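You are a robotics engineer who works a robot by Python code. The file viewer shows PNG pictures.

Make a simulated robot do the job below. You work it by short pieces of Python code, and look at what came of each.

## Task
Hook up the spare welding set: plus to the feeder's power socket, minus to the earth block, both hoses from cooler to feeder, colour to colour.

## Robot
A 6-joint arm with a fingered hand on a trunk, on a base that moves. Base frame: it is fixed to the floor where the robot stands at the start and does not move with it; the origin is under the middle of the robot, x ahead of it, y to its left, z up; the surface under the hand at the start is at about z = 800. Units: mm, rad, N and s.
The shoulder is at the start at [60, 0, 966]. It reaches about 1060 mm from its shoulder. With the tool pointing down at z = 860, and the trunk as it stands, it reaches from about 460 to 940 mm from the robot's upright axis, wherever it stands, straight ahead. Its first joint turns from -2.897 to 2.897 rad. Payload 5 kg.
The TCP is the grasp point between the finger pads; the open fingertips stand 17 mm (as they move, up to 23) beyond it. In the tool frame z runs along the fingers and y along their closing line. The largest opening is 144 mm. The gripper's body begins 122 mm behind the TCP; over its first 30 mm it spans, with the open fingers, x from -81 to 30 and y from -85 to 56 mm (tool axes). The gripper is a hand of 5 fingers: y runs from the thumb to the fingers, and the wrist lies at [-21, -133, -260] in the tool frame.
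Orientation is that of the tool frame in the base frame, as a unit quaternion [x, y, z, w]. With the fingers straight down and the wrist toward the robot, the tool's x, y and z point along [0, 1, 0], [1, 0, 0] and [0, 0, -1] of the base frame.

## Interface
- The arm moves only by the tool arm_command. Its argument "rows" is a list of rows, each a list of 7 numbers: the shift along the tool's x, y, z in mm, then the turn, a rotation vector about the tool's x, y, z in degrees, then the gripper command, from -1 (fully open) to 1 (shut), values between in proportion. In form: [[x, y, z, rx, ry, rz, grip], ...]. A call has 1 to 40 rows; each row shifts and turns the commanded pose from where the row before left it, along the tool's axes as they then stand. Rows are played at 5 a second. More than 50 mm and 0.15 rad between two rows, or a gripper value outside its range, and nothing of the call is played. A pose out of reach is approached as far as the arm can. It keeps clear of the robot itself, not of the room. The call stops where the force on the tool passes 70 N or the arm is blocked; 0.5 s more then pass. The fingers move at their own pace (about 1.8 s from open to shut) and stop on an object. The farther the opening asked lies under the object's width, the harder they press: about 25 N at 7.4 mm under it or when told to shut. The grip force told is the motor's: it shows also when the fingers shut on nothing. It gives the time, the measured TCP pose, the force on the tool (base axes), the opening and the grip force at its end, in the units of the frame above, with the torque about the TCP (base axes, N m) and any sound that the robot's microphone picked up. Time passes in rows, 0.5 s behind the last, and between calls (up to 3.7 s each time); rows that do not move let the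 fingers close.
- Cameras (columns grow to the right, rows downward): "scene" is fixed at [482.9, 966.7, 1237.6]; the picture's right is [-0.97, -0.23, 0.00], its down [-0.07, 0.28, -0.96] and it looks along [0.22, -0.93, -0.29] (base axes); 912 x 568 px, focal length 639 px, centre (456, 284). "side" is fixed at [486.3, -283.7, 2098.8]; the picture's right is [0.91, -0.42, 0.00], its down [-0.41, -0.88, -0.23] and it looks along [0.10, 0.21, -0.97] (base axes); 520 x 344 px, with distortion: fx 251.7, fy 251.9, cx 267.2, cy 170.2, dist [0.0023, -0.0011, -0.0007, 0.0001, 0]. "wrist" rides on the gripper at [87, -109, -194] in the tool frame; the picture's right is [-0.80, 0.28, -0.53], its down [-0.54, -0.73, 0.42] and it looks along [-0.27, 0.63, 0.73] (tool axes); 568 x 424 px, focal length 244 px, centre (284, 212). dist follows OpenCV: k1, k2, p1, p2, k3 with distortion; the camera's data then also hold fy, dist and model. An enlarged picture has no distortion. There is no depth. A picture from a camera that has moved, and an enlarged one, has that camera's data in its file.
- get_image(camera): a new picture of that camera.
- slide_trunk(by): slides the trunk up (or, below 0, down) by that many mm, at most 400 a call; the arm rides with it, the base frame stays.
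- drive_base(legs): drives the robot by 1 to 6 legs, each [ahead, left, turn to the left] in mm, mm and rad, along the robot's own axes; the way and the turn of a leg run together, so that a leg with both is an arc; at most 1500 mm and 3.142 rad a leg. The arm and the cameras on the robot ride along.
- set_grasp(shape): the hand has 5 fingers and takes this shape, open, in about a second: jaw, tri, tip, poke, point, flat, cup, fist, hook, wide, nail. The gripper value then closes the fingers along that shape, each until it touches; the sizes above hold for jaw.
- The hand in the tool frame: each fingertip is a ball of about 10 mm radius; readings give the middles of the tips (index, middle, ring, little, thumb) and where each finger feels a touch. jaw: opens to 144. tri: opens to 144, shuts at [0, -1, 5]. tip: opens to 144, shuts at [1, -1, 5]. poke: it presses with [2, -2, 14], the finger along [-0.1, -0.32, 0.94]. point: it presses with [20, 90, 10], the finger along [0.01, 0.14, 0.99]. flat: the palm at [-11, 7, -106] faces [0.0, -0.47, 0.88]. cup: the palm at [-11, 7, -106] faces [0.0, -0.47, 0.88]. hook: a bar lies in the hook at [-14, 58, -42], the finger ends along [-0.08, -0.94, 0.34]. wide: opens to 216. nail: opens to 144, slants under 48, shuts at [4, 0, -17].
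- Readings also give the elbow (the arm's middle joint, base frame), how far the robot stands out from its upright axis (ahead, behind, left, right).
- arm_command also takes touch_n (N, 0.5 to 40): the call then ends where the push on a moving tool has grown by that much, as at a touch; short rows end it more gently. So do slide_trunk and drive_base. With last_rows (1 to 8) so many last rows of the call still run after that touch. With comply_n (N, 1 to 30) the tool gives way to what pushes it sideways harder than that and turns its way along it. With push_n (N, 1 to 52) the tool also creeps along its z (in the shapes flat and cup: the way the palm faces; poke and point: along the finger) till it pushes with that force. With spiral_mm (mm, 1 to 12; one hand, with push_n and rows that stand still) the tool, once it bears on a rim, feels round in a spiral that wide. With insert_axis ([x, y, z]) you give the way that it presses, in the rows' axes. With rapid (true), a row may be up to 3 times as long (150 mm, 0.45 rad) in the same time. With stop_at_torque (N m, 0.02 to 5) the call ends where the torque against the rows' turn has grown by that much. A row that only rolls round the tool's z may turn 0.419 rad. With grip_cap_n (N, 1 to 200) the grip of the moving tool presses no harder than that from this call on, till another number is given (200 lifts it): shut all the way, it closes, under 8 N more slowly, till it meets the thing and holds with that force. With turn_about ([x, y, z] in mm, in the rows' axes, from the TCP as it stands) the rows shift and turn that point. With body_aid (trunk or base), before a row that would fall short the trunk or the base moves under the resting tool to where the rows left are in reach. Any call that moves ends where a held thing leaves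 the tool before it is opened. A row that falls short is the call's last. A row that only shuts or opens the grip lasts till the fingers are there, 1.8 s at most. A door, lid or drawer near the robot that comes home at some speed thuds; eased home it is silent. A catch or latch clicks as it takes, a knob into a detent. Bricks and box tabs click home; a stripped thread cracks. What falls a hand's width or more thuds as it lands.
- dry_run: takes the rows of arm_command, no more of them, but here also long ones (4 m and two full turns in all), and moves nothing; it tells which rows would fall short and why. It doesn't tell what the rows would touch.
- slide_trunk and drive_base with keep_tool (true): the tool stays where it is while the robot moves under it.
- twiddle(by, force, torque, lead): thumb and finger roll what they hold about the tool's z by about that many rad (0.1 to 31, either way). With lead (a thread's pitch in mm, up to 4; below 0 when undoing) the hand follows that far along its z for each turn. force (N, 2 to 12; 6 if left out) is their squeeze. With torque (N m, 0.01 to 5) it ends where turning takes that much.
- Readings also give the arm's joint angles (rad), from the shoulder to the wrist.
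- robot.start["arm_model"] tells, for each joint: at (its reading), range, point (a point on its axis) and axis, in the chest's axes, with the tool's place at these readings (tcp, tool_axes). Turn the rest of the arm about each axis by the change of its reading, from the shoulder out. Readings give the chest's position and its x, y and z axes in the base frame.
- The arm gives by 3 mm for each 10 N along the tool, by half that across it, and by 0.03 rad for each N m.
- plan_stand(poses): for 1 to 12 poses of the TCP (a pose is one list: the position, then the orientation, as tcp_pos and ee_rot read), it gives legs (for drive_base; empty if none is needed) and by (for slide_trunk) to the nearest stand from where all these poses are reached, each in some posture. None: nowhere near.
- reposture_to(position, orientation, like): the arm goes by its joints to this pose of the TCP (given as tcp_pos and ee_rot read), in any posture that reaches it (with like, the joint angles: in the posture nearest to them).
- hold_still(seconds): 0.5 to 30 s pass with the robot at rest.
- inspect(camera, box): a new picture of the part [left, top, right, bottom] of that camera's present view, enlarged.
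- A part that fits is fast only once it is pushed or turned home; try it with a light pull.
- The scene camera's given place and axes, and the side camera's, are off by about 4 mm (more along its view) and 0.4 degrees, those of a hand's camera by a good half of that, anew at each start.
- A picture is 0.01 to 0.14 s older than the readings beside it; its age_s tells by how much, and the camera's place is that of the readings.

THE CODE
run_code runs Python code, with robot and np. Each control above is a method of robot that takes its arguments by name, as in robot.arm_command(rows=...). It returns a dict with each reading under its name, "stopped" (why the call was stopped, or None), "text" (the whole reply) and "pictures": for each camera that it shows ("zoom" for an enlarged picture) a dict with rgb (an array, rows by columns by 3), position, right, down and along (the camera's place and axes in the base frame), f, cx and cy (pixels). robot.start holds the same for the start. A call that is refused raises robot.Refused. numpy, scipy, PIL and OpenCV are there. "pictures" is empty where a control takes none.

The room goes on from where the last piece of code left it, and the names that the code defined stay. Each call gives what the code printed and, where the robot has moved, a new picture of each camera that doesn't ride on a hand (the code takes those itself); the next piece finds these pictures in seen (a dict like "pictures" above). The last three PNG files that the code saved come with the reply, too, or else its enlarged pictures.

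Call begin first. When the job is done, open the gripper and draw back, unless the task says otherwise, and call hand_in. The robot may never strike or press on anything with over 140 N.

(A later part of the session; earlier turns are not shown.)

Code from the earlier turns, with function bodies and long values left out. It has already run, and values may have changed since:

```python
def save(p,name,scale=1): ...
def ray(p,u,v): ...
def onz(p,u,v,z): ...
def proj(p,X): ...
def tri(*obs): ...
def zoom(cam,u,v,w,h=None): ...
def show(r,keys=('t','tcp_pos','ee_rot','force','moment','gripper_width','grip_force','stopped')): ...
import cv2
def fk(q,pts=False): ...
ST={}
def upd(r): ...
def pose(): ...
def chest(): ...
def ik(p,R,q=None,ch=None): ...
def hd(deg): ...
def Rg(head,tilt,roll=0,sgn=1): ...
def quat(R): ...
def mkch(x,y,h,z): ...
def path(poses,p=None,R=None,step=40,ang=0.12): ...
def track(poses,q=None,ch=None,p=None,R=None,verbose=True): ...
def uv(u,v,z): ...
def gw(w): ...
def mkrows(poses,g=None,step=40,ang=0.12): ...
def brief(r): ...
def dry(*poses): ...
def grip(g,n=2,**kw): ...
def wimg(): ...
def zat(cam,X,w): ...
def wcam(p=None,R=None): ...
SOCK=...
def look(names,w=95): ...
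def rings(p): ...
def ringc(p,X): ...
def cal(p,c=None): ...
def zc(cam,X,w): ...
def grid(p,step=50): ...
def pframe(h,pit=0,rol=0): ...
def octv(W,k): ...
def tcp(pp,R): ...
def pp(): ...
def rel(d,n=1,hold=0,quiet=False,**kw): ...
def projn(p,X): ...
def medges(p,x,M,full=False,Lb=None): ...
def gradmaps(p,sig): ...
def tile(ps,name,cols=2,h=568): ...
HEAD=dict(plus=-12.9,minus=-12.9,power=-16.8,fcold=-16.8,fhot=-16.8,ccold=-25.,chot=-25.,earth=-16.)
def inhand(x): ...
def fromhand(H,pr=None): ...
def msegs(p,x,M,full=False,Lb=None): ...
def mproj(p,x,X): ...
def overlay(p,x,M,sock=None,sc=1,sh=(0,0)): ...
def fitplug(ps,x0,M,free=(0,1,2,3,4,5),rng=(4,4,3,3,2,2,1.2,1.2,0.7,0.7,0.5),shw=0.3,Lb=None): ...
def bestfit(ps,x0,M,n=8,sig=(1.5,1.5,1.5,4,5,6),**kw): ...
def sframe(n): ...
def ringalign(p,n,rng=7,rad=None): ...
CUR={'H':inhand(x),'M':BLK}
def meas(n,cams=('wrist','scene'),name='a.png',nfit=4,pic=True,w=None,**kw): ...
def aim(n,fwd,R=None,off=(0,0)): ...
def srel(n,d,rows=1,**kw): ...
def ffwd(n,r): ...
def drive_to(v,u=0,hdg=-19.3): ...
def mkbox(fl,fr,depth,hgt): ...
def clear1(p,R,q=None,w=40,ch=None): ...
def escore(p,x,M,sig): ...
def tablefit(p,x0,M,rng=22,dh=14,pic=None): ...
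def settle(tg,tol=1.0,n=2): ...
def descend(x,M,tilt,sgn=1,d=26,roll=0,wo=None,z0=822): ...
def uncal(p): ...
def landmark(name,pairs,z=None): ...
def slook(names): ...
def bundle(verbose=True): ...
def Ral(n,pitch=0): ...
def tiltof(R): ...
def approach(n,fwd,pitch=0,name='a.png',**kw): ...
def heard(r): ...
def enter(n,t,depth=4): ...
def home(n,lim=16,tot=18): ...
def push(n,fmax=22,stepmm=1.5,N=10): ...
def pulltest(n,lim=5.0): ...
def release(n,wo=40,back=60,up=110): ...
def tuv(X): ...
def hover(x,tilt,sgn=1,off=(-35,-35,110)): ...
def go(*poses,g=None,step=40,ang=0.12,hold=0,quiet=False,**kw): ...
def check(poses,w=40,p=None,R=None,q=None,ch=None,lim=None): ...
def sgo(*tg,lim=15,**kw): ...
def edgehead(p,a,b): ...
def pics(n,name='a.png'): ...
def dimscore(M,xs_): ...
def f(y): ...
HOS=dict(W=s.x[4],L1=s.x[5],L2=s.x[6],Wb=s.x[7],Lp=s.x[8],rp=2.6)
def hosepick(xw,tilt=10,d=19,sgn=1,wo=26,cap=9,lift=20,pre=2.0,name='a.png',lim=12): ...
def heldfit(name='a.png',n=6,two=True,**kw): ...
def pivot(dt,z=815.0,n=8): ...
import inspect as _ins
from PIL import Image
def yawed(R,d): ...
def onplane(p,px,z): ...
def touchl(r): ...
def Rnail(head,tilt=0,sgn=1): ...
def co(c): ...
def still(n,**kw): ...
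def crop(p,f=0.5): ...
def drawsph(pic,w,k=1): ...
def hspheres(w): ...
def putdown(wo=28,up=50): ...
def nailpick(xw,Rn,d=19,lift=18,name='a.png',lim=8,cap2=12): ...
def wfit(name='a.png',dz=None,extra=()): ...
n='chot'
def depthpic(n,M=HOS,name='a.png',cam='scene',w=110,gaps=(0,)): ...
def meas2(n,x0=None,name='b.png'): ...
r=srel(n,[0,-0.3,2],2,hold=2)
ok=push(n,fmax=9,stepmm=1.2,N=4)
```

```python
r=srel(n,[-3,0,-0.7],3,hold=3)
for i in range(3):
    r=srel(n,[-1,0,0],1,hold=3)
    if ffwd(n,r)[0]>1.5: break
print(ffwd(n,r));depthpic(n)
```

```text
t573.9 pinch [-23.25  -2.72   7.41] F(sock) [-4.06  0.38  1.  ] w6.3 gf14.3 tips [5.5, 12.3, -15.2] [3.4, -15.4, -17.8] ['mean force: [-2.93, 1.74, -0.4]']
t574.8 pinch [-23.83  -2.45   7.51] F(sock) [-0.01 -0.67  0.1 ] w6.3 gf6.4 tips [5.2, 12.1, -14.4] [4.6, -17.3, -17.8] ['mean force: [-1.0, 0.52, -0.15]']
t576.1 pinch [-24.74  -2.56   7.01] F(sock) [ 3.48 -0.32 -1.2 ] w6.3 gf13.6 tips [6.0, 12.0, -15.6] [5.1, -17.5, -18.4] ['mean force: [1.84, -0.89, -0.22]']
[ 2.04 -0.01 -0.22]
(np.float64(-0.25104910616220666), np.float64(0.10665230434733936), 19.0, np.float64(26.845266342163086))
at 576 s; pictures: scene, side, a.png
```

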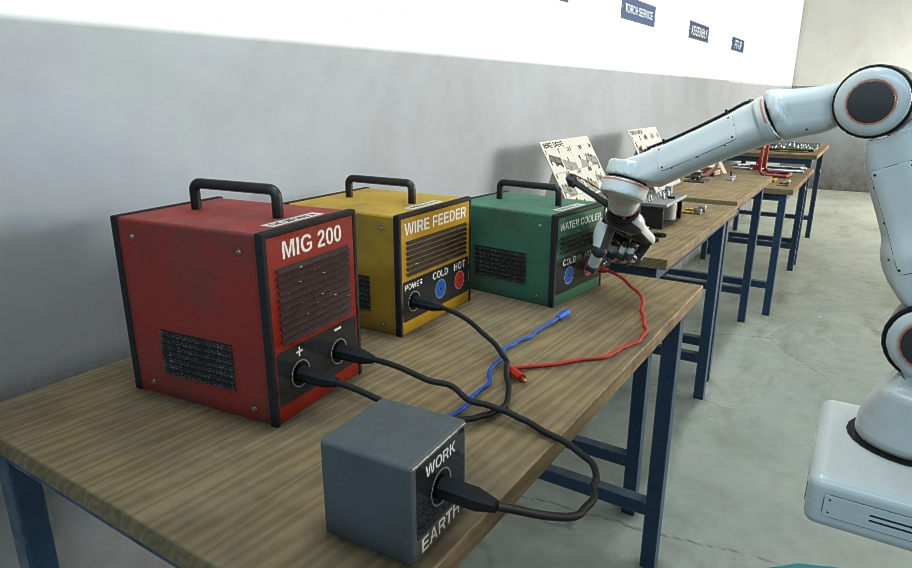

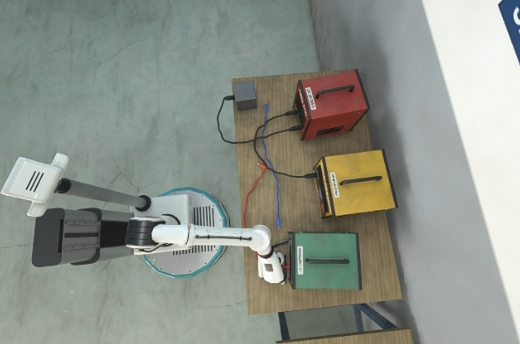

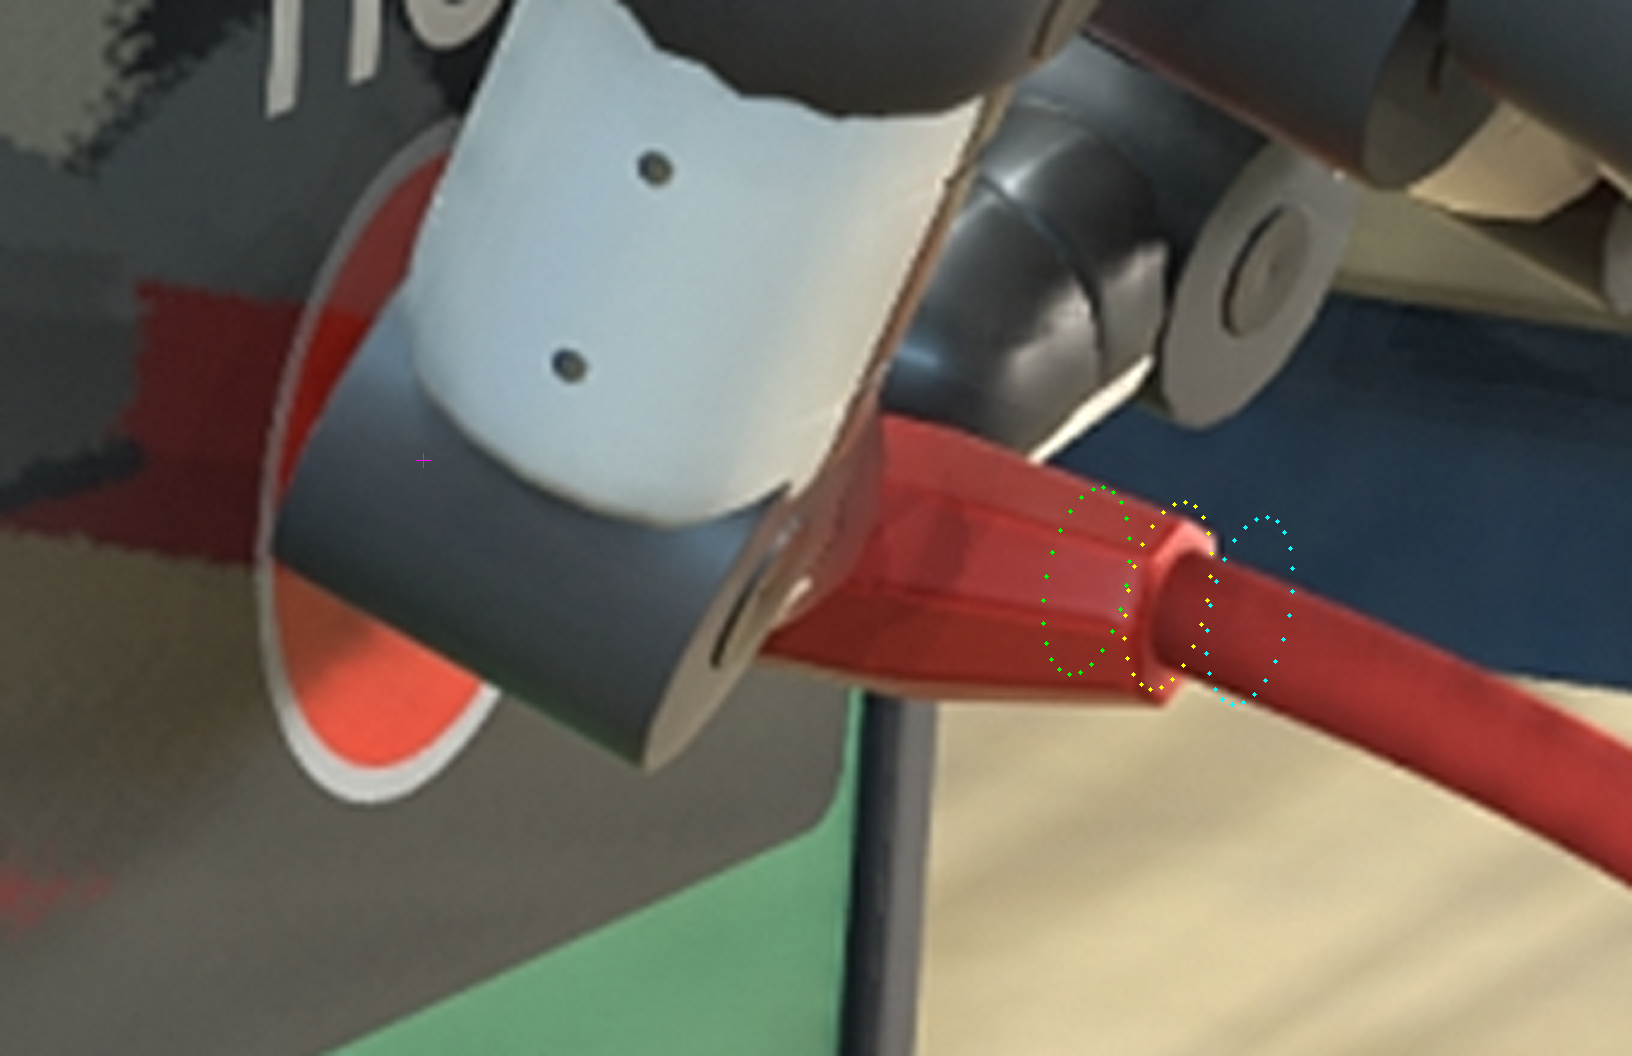

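```python
srel(n,[0.7,0,0],1,hold=1)
grip(gw(19),3)
srel(n,[-3,0,-6.8],4,hold=2)
pics(n,'b.png')
r=grip(1.0,6,grip_cap_n=14);print(touchl(r),r['fingertips'][0],r['fingertips'][4],ffwd(n,r))
depthpic(n)
```

```text
t577.0 pinch [-23.2   -2.14   7.71] F(sock) [-0.94 -0.12 -1.  ] w6.2 gf6.4 tips [4.8, 11.5, -15.2] [4.3, -17.4, -17.3] []
t578.8 p[ 494.3 -477.9  849.9] F[-0.8, -0.3, -0.4] M[0.01, -0.02, -0.03] w19.4 gf0.1 q[ 0.16  0.25  1.78 -1.16  1.06  1.83] stop:None ['mean force: [-0.11, 0.14, -0.08]']
t580.1 pinch [-27.42  -2.84   1.41] F(sock) [-0.04  0.54 -0.2 ] w19.4 gf0.0 tips [4.1, 20.1, -15.9] [2.5, -20.7, -17.6] ['mean force: [0.28, 0.31, 0.23]']
t582.1 p[ 489.9 -476.7  843.3] F[-0.8, 0.5, -0.1] M[-0.02, -0.02, -0.03] w10.0 gf14.0 q[ 0.16  0.25  1.8  -1.17  1.05  1.85] stop:None ['mean force: [-0.27, 0.68, 0.23]', 'touch: [[4.6, 6.7, -13.9], -, -, -, [2.1, -9.1, -16.1]]']
['touch: [[4.6, 6.7, -13.9], -, -, -, [2.1, -9.1, -16.1]]'] [5.2, 12.5, -16.6] [3.7, -18.1, -18.1] [-0.54  0.5   0.23]
(np.float64(-0.2338303769952349), np.float64(0.015742577842660057), 19.0, np.float64(30.25286865234375))
at 582 s; pictures: scene, side, b.png, a.png
```

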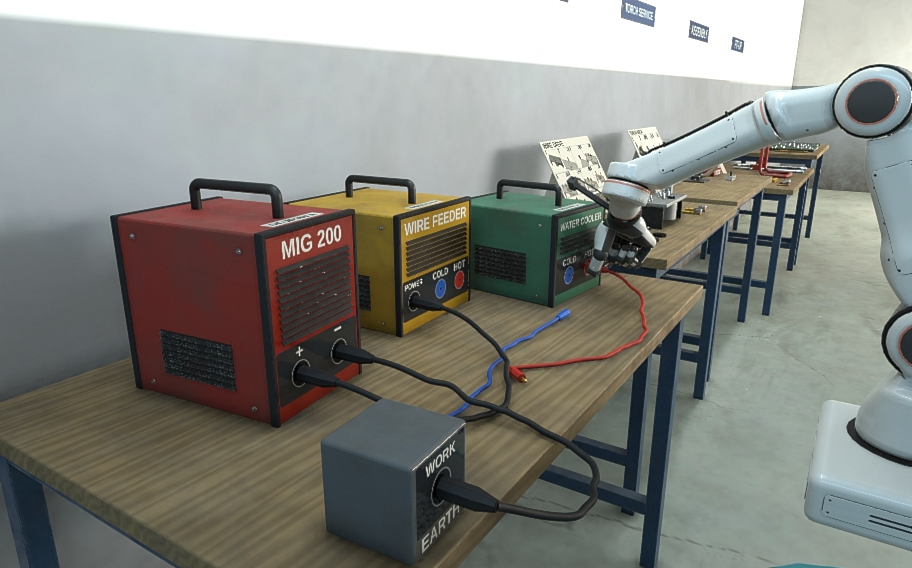

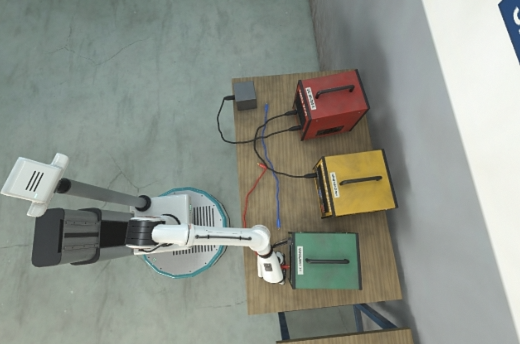

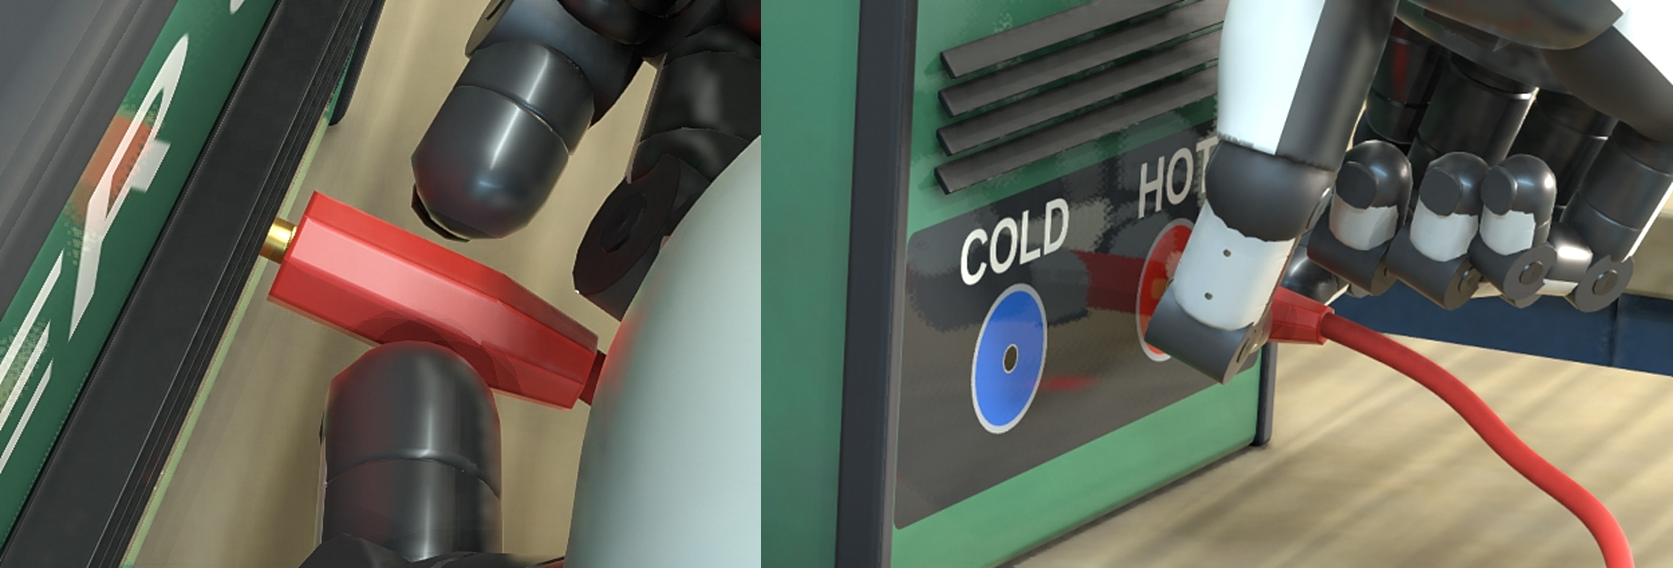

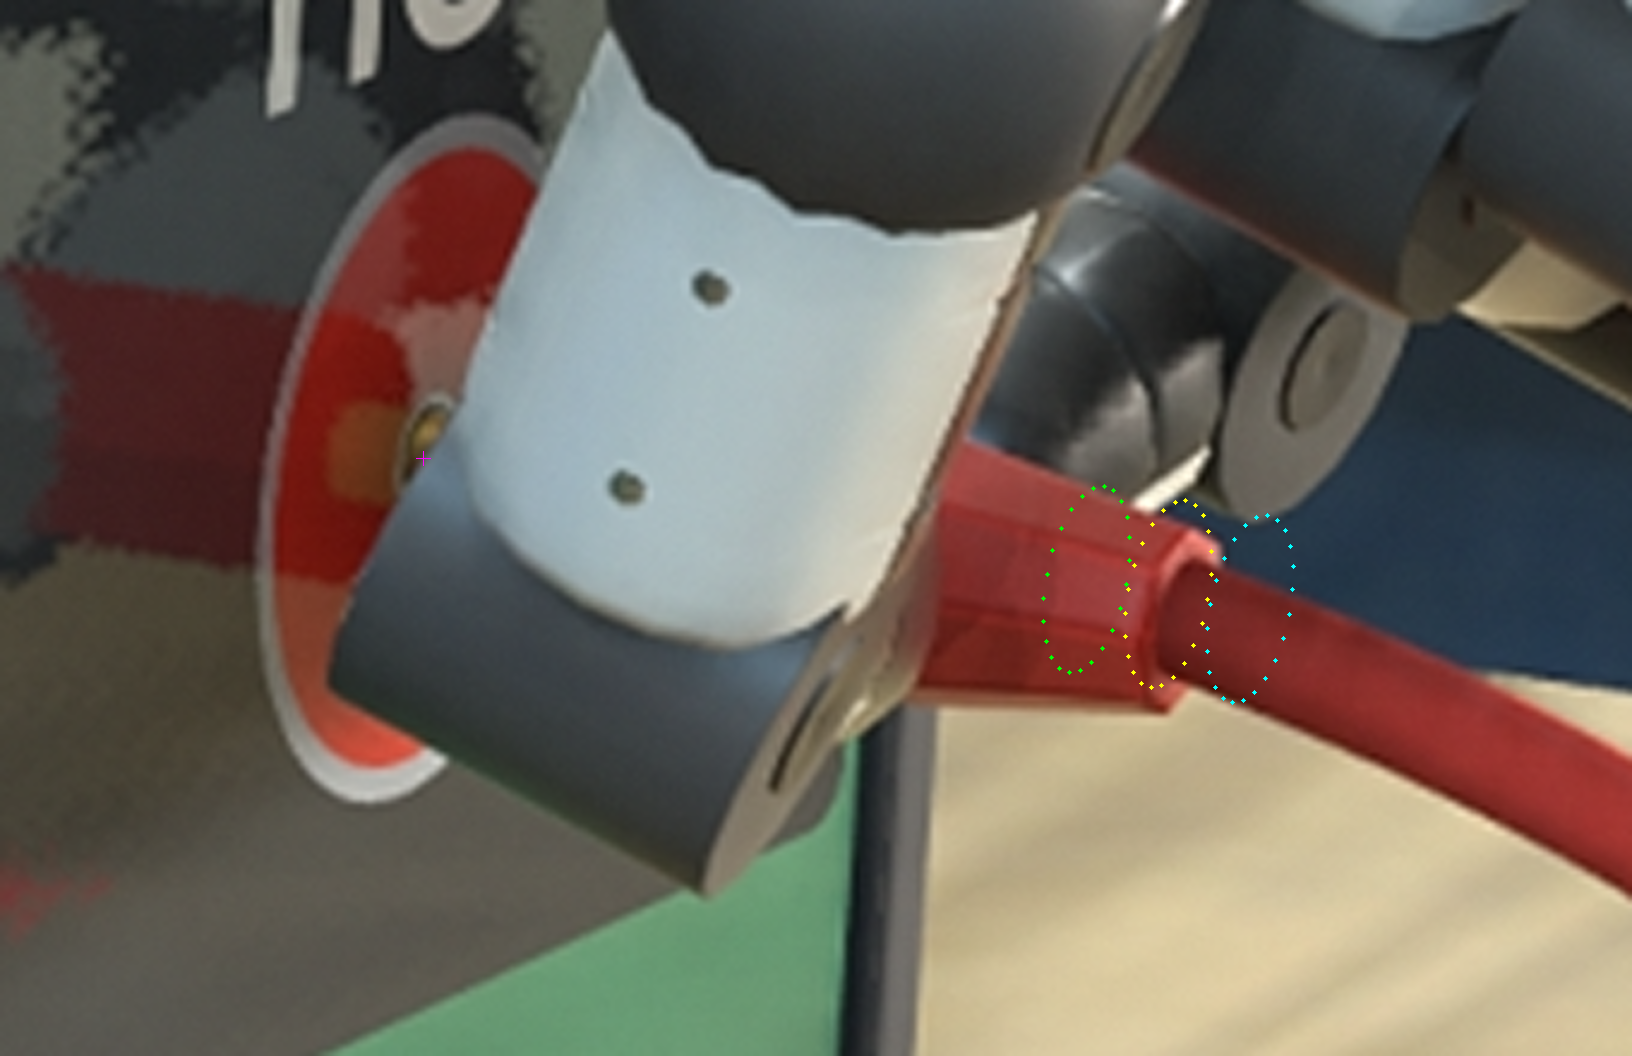

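```python
srel(n,[1,0,0.8],1,hold=1)
ok=push(n,fmax=20,stepmm=1.5,N=9);print(ok,touchl(ST['last']));pics(n,'b.png');depthpic(n)
```

```text
t582.9 pinch [-27.25  -3.16   1.61] F(sock) [-2.78 -0.45  1.1 ] w9.9 gf13.8 tips [5.0, 14.0, -16.3] [2.2, -17.0, -18.4] []
t583.6 pinch [-25.98  -2.33   1.11] F(sock) [-6.12  0.5   1.  ] w9.9 gf13.9 tips [5.0, 14.0, -16.3] [2.3, -17.1, -17.7] ['mean force: [-5.28, 3.1, 0.19]']
t584.3 pinch [-25.49  -2.21   1.31] F(sock) [-9.58 -0.61 -1.  ] w9.9 gf14.1 tips [5.0, 14.0, -16.3] [1.9, -17.3, -19.7] ['mean force: [-7.18, 3.1, -0.12]']
t585.0 pinch [-25.23  -2.97   1.11] F(sock) [-10.83  -0.09  -1.3 ] w9.9 gf14.2 tips [5.0, 14.0, -16.3] [1.9, -17.3, -19.7] ['mean force: [-10.13, 4.6, -0.25]']
t586.0 pinch [-23.25  -2.28   1.91] F(sock) [-9.84  0.16  1.4 ] w9.3 gf14.3 tips [4.2, 13.8, -15.7] [3.8, -17.0, -19.5] ['mean force: [-10.36, 5.87, 0.44]']
t586.7 pinch [-21.78  -3.02   3.21] F(sock) [-10.03  -0.6    1.7 ] w9.1 gf14.3 tips [4.2, 13.8, -15.7] [2.7, -16.3, -19.1] ['mean force: [-9.75, 5.27, 1.93]']
t587.4 pinch [-21.18  -2.47   4.1 ] F(sock) [-11.24   1.93   2.9 ] w9.1 gf14.1 tips [5.3, 13.2, -15.7] [2.7, -16.3, -19.1] ['mean force: [-9.1, 6.11, 2.62]']
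t588.1 pinch [-19.31  -2.9    4.  ] F(sock) [-13.12   2.14   2.6 ] w9.0 gf14.0 tips [5.3, 13.2, -15.7] [2.7, -16.3, -19.1] ['mean force: [-10.5, 7.32, 3.26]']
t588.8 pinch [-17.46  -1.9    4.7 ] F(sock) [-12.8   2.4   3.2] w9.2 gf13.5 tips [5.3, 13.2, -15.7] [2.7, -16.3, -19.1] ['mean force: [-10.78, 7.27, 3.3]']
t589.5 pinch [-14.69  -1.9    4.1 ] F(sock) [-13.43   2.32   3.4 ] w9.2 gf14.0 tips [5.3, 13.2, -15.7] [2.7, -16.3, -19.1] ['mean force: [-10.87, 7.78, 3.5]']
False ['touch: [[4.1, 5.5, -13.5], -, -, -, [0.5, -7.2, -12.8]]']
(np.float64(-0.19630396348170728), np.float64(0.3102264278686115), 19.0, np.float64(13.881388664245605))
at 590 s; pictures: scene, side, b.png, a.png
```

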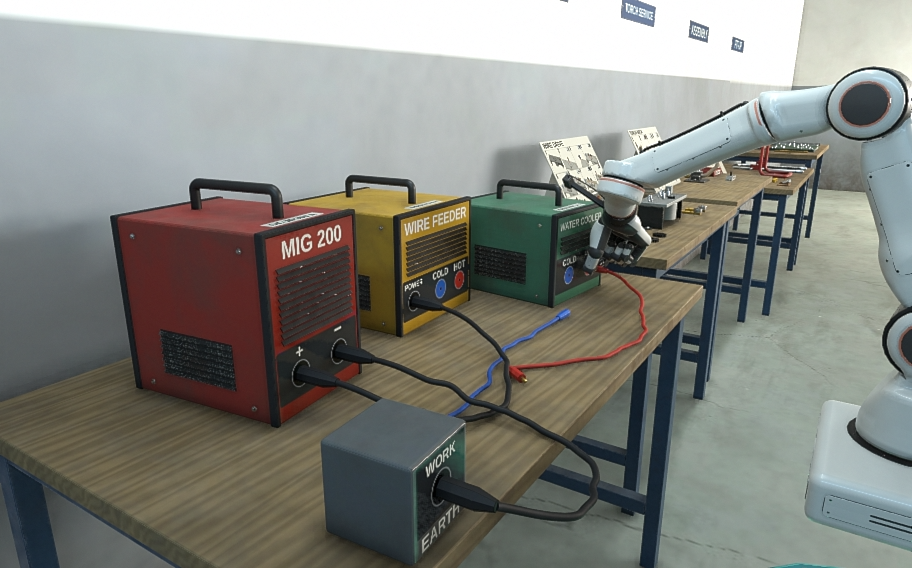

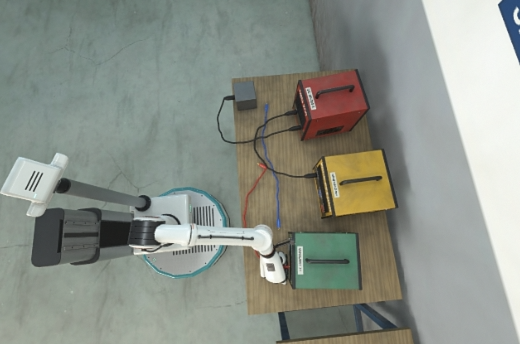

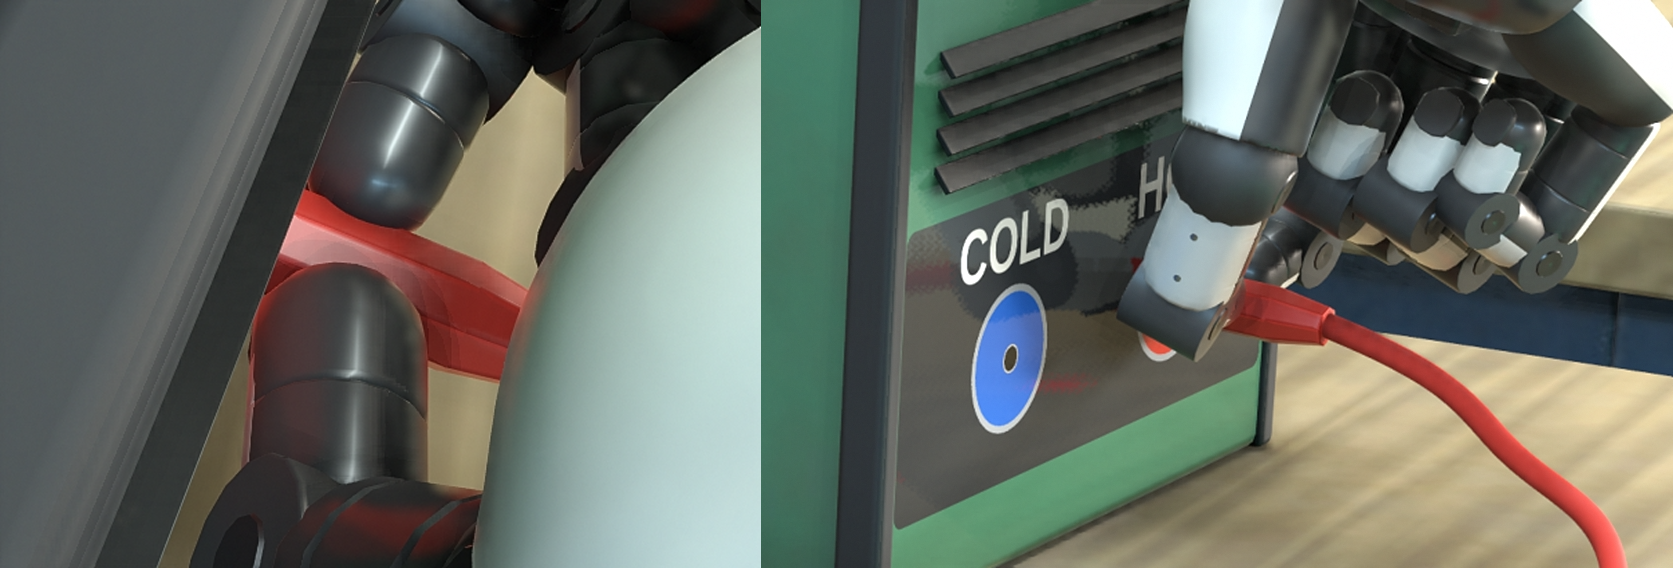

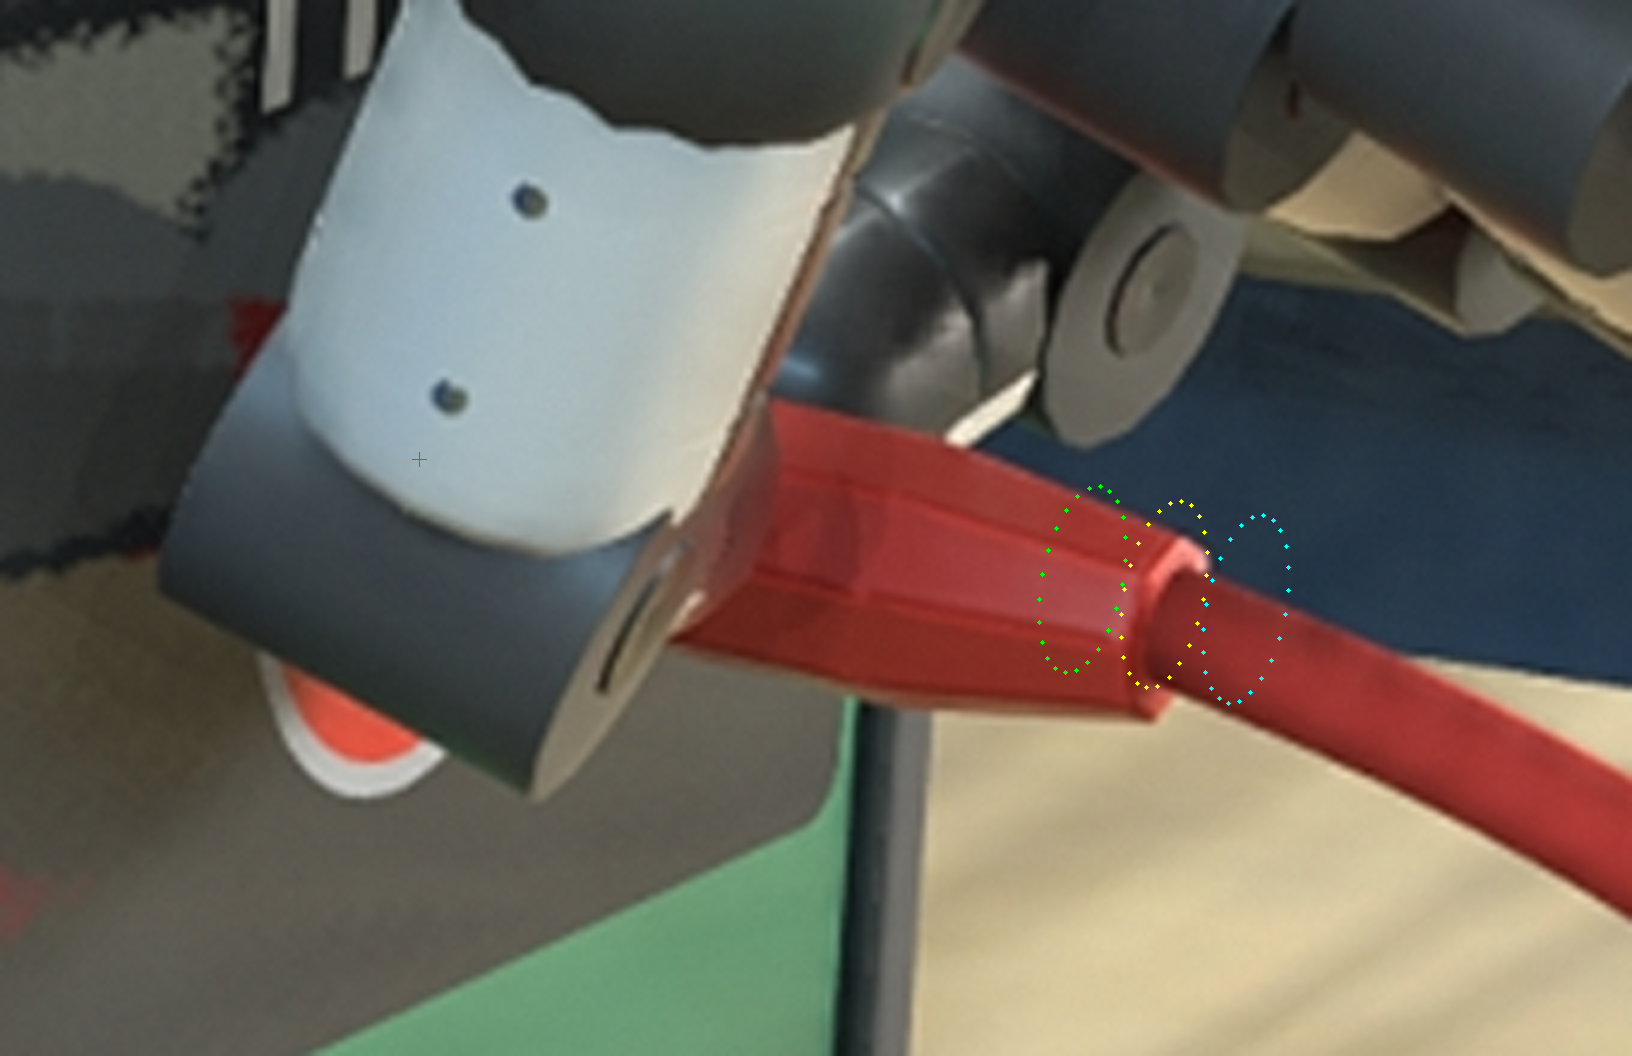

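```python
srel(n,[-4,0,0],2,hold=1)
grip(gw(20),3)
d=sframe(n).T@(pp()-SOCK[n]);srel(n,[-35-d[0],-2.6-d[1],0.3-d[2]],5,hold=2)
r=grip(1.0,7,grip_cap_n=20);print(touchl(r),r['fingertips'][0],r['fingertips'][4],ffwd(n,r))
pics(n,'c.png')
def push2(n,fmax=26,stepmm=1.5,N=10,stopat=None,k=0.3):
    for i in range(N):
        f=ffwd(n,ST['last'])
        lat=np.clip(k*(f[1:]-[0,-0.2]),-0.8,0.8)
        r=srel(n,[stepmm,lat[0],lat[1]],1,hold=3)
        if heard(r): return True
        if -ffwd(n,r)[0]>fmax: break
        if stopat is not None and (sframe(n).T@(pp()-SOCK[n]))[0]>stopat: break
    return False
ok=push2(n,fmax=24,N=10,stopat=-25);print(ok,touchl(ST['last']));pics(n,'b.png');depthpic(n)
```

```text
t590.2 pinch [-17.48  -2.03   4.51] F(sock) [-4.64  0.66  2.2 ] w8.2 gf14.1 tips [5.3, 13.2, -15.7] [3.5, -16.6, -18.7] []
t593.4 p[ 499.6 -480.7  847.4] F[-0.4, -0.1, 0.2] M[-0.01, 0.02, -0.02] w20.6 gf0.1 q[ 0.16  0.27  1.76 -1.16  1.06  1.83] stop:None ['mean force: [0.21, 0.42, -0.04]']
t594.9 pinch [-33.76  -2.2   -3.48] F(sock) [-0.34  1.39  1.2 ] w20.6 gf0.0 tips [4.0, 20.3, -16.5] [3.4, -21.5, -17.6] ['mean force: [-0.24, 0.14, -0.19]']
t597.2 p[ 484.3 -473.3  838.2] F[-0.2, 0.3, -0.1] M[-0.03, 0.0, -0.01] w8.3 gf14.2 q[ 0.16  0.24  1.83 -1.17  1.03  1.86] stop:None ['mean force: [-0.34, 0.43, 0.23]', 'touch: [[6.1, 5.3, -19.4], -, -, -, [4.7, -8.9, -21.2]]']
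['touch: [[6.1, 5.3, -19.4], -, -, -, [4.7, -8.9, -21.2]]'] [4.7, 13.3, -15.3] [2.8, -16.4, -18.0] [-0.49  0.24  0.23]
t598.2 pinch [-34.25  -2.42  -3.98] F(sock) [-4.53 -0.51  0.4 ] w8.0 gf19.7 tips [6.1, 12.3, -15.7] [2.9, -16.0, -19.0] ['mean force: [-2.76, 1.4, 0.12]']
t599.1 pinch [-33.52  -2.3   -4.38] F(sock) [-8.44 -2.05 -1.  ] w7.9 gf19.5 tips [6.8, 13.0, -15.9] [2.3, -15.7, -19.0] ['mean force: [-7.16, 2.17, -0.46]']
t600.0 pinch [-33.15  -2.45  -4.78] F(sock) [-10.3   -0.95  -0.1 ] w7.9 gf19.7 tips [6.8, 13.0, -15.9] [2.3, -15.7, -19.0] ['mean force: [-10.14, 3.34, 0.16]']
t600.9 pinch [-33.67  -3.22  -3.29] F(sock) [-12.75  -0.02   1.1 ] w7.9 gf19.5 tips [6.3, 12.7, -15.8] [2.3, -15.7, -19.0] ['mean force: [-11.29, 4.97, -0.13]']
t601.9 pinch [-29.06  -2.57  -4.48] F(sock) [-9.53 -0.25  0.5 ] w7.9 gf20.5 tips [6.3, 12.7, -15.8] [3.0, -15.6, -19.7] ['mean force: [-9.18, 4.24, -0.31]', 'heard: snap']
True ['touch: [[6.6, 5.8, -18.9], -, -, -, [5.2, -9.6, -21.3]]']
(np.float64(-0.22592459503477927), np.float64(0.015734536065625353), 19.0, np.float64(28.970916748046875))
at 602 s; pictures: scene, side, c.png, b.png, a.png
```

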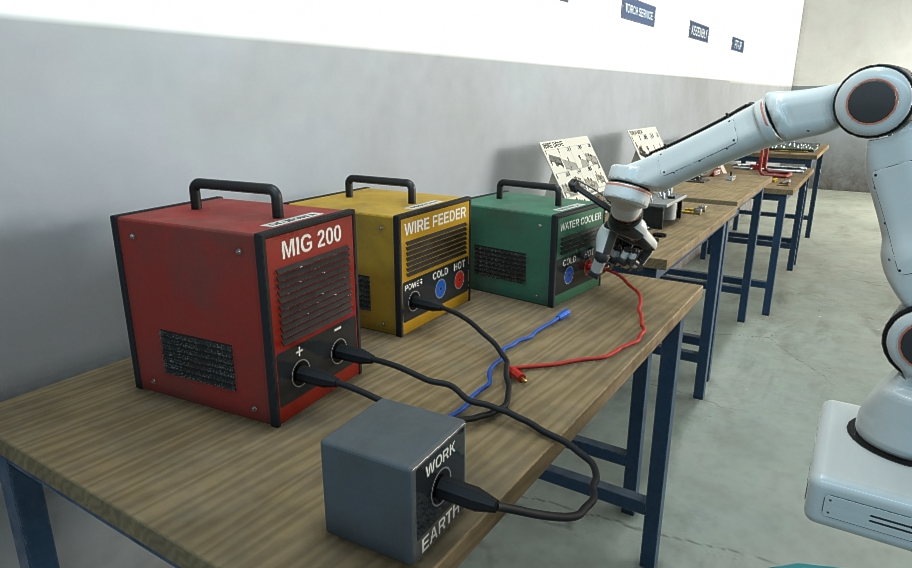

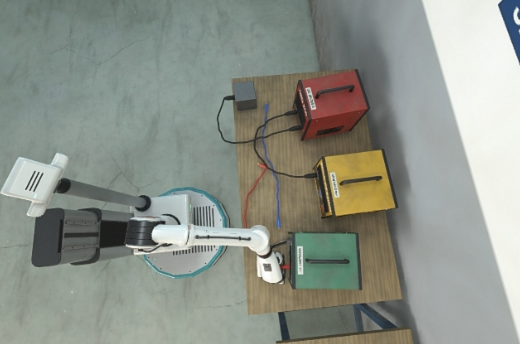

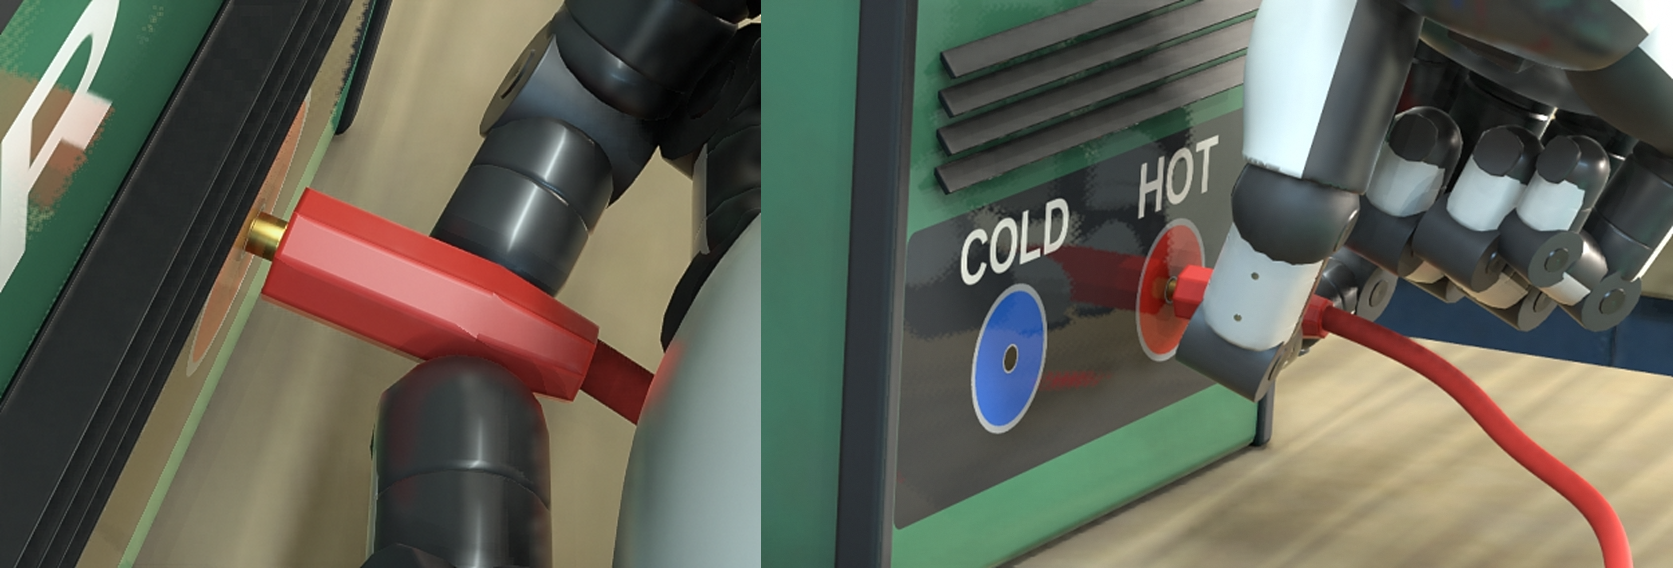

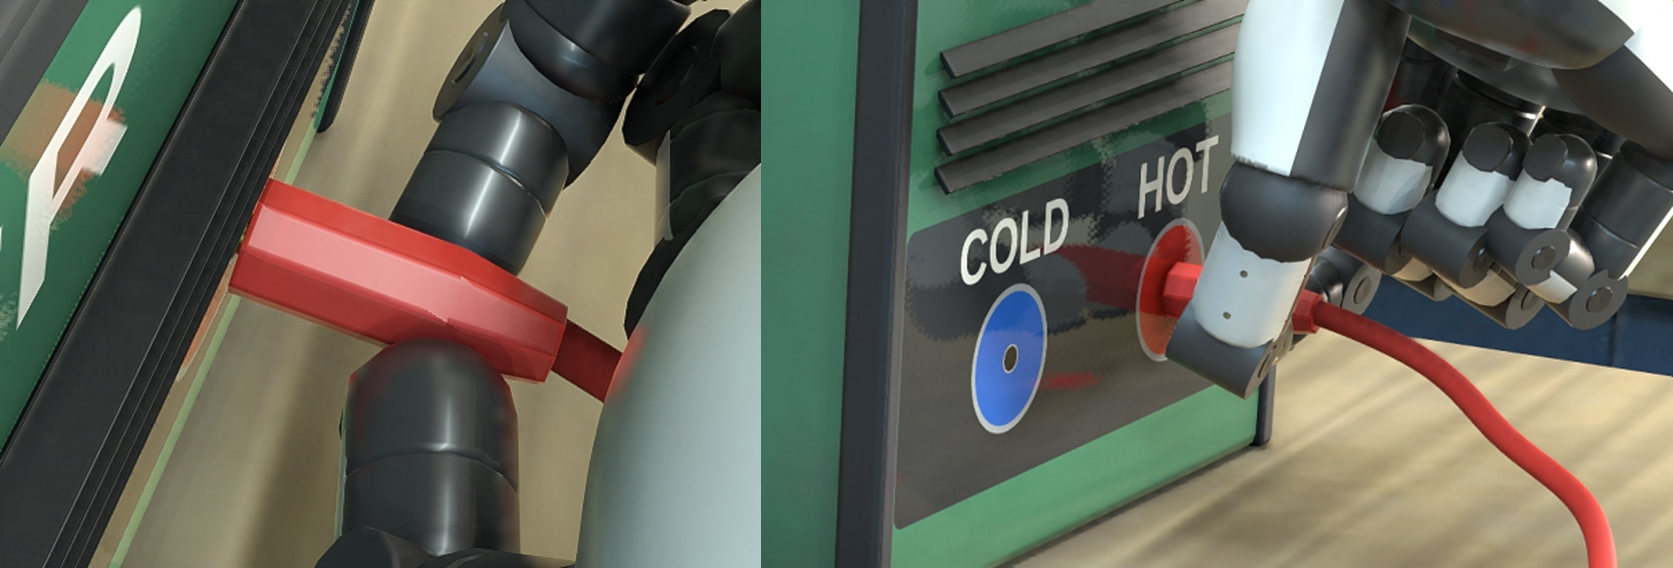

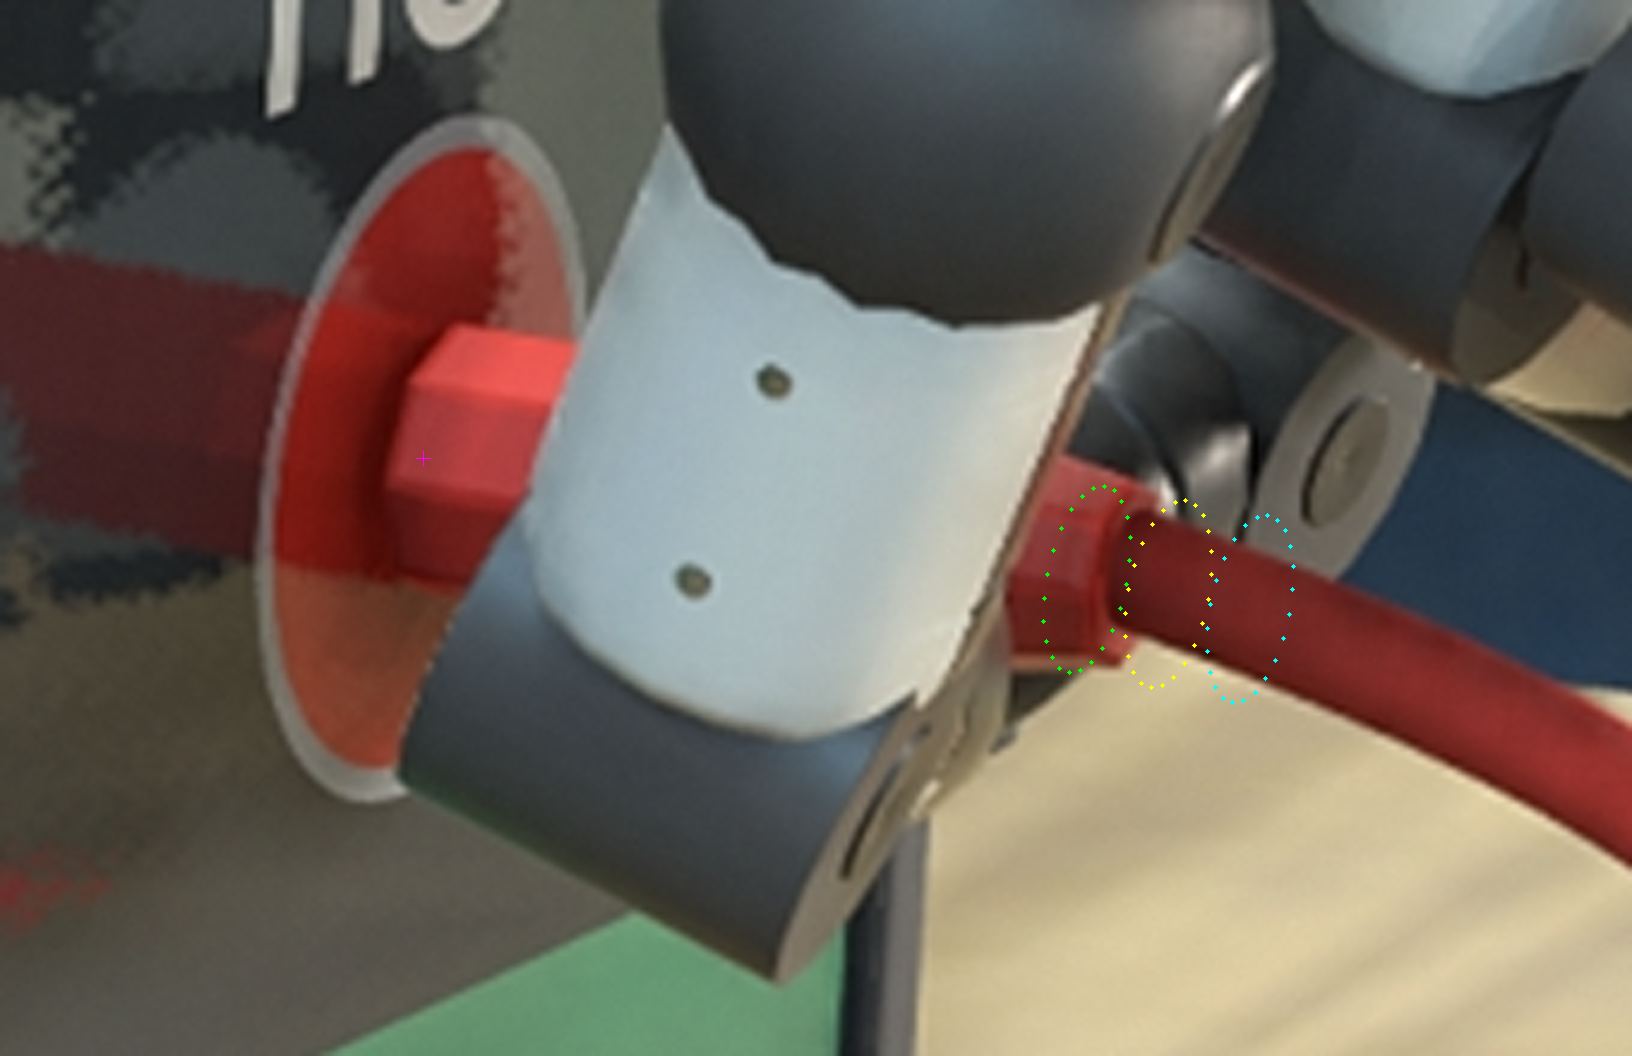

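```python
push2(n,fmax=17,N=4,stepmm=1.2)
depthpic(n,name='b.png')
print(pulltest(n,lim=4.5))
def release(n,wo=34,back=60,up=110):
    grip(gw(wo),3);srel(n,[-25,0,45],5)
    sgo(tcp(SOCK[n]+sframe(n)@np.array([-25-back,0,up]),Rg(HEAD[n],28)),hold=2,quiet=True,lim=10)
    b=zc('scene',SOCK[n]-20*hd(HEAD[n]),130);c=zc('wrist',SOCK[n]-20*hd(HEAD[n]),110);tile([b,c],'a.png')
release(n);depthpic(n,name='c.png')
```

```text
t602.8 pinch [-29.25  -3.1   -3.78] F(sock) [-10.49   1.29   0.1 ] w7.9 gf20.5 tips [6.3, 12.7, -15.8] [3.0, -15.6, -19.7] ['mean force: [-9.14, 5.6, 0.25]']
t603.7 pinch [-29.1   -3.02  -3.79] F(sock) [-12.91   0.79  -0.2 ] w8.0 gf19.7 tips [6.3, 12.7, -15.8] [3.0, -15.6, -19.7] ['mean force: [-10.7, 5.95, -0.05]']
t604.6 pinch [-29.05  -1.9   -4.08] F(sock) [-15.29   0.65  -1.4 ] w8.1 gf19.8 tips [6.3, 12.7, -15.8] [3.0, -15.6, -19.7] ['mean force: [-13.6, 7.59, 0.18]']
t605.8 pinch [-28.13  -1.66  -3.09] F(sock) [-16.07   2.05   0.1 ] w8.5 gf20.2 tips [4.7, 12.8, -16.5] [3.0, -15.6, -19.7] ['mean force: [-14.24, 8.38, 0.1]']
(np.float64(-0.2613015554126033), np.float64(0.024948145634401172), 19.0, np.float64(23.967599868774414))
t606.9 pinch [-28.81  -1.86  -3.38] F(sock) [-4.72  1.06  0.4 ] w8.2 gf20.1 tips [4.7, 12.8, -16.5] [3.3, -15.9, -19.6] ['mean force: [-4.24, 2.4, 0.06]']
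t607.8 pinch [-29.17  -1.81  -2.98] F(sock) [-2.29  2.01  0.5 ] w8.1 gf19.8 tips [4.7, 12.8, -16.5] [3.3, -15.9, -19.6] ['mean force: [-1.36, 2.21, 0.24]']
t608.8 pinch [-29.35  -1.89  -2.88] F(sock) [-1.49  1.95 -0.1 ] w8.1 gf19.7 tips [4.7, 12.8, -16.5] [3.3, -15.9, -19.6] ['mean force: [-1.02, 2.41, 0.26]']
t609.7 pinch [-29.65  -0.97  -2.07] F(sock) [2.61 1.25 0.2 ] w7.9 gf20.0 tips [4.7, 12.8, -16.5] [3.3, -15.9, -19.6] ['mean force: [2.53, 0.27, 0.05]']
t610.7 pinch [-31.74  -3.08  -2.57] F(sock) [ 3.42  0.97 -0.4 ] w7.6 gf19.8 tips [4.7, 12.8, -16.5] [5.4, -16.5, -19.5] ['mean force: [3.18, 0.22, 0.05]']
t611.5 pinch [-32.23  -2.99  -2.37] F(sock) [ 5.42  0.49 -0.2 ] w7.5 gf20.6 tips [4.7, 12.8, -16.5] [5.4, -16.5, -19.5] ['mean force: [5.46, -0.97, -0.07]']
pull 5.342183296490065 []
t612.8 pinch [-31.66  -3.65  -2.67] F(sock) [ 1.75  0.28 -0.3 ] w7.2 gf9.7 tips [4.7, 12.8, -16.5] [4.2, -17.0, -17.1] ['mean force: [1.88, 0.1, -0.24]']
True
t614.8 p[ 485.6 -475.2  839.6] F[0.0, 0.2, 0.2] M[0.01, 0.01, 0.03] w34.2 gf0.0 q[ 0.16  0.24  1.82 -1.16  1.04  1.86] stop:None ['mean force: [0.44, -0.01, -0.3]']
t616.3 pinch [-56.61  -1.96  43.02] F(sock) [ 0.13 -0.27 -0.7 ] w34.2 gf0.1 tips [2.9, 27.6, -15.8] [3.7, -27.8, -18.5] []
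q [ 0.17 -0.04  1.91 -1.1   1.1   1.77] maxdq 0.06 ikerr 0.0 min|j6| 1.10 minj2 -0.04 {'cool': (51, 'idx')}
(np.float64(-0.19823978347190857), np.float64(0.007685390123236985), 19.0, np.float64(56.798221588134766))
at 618 s; pictures: scene, side, b.png, a.png, c.png
```

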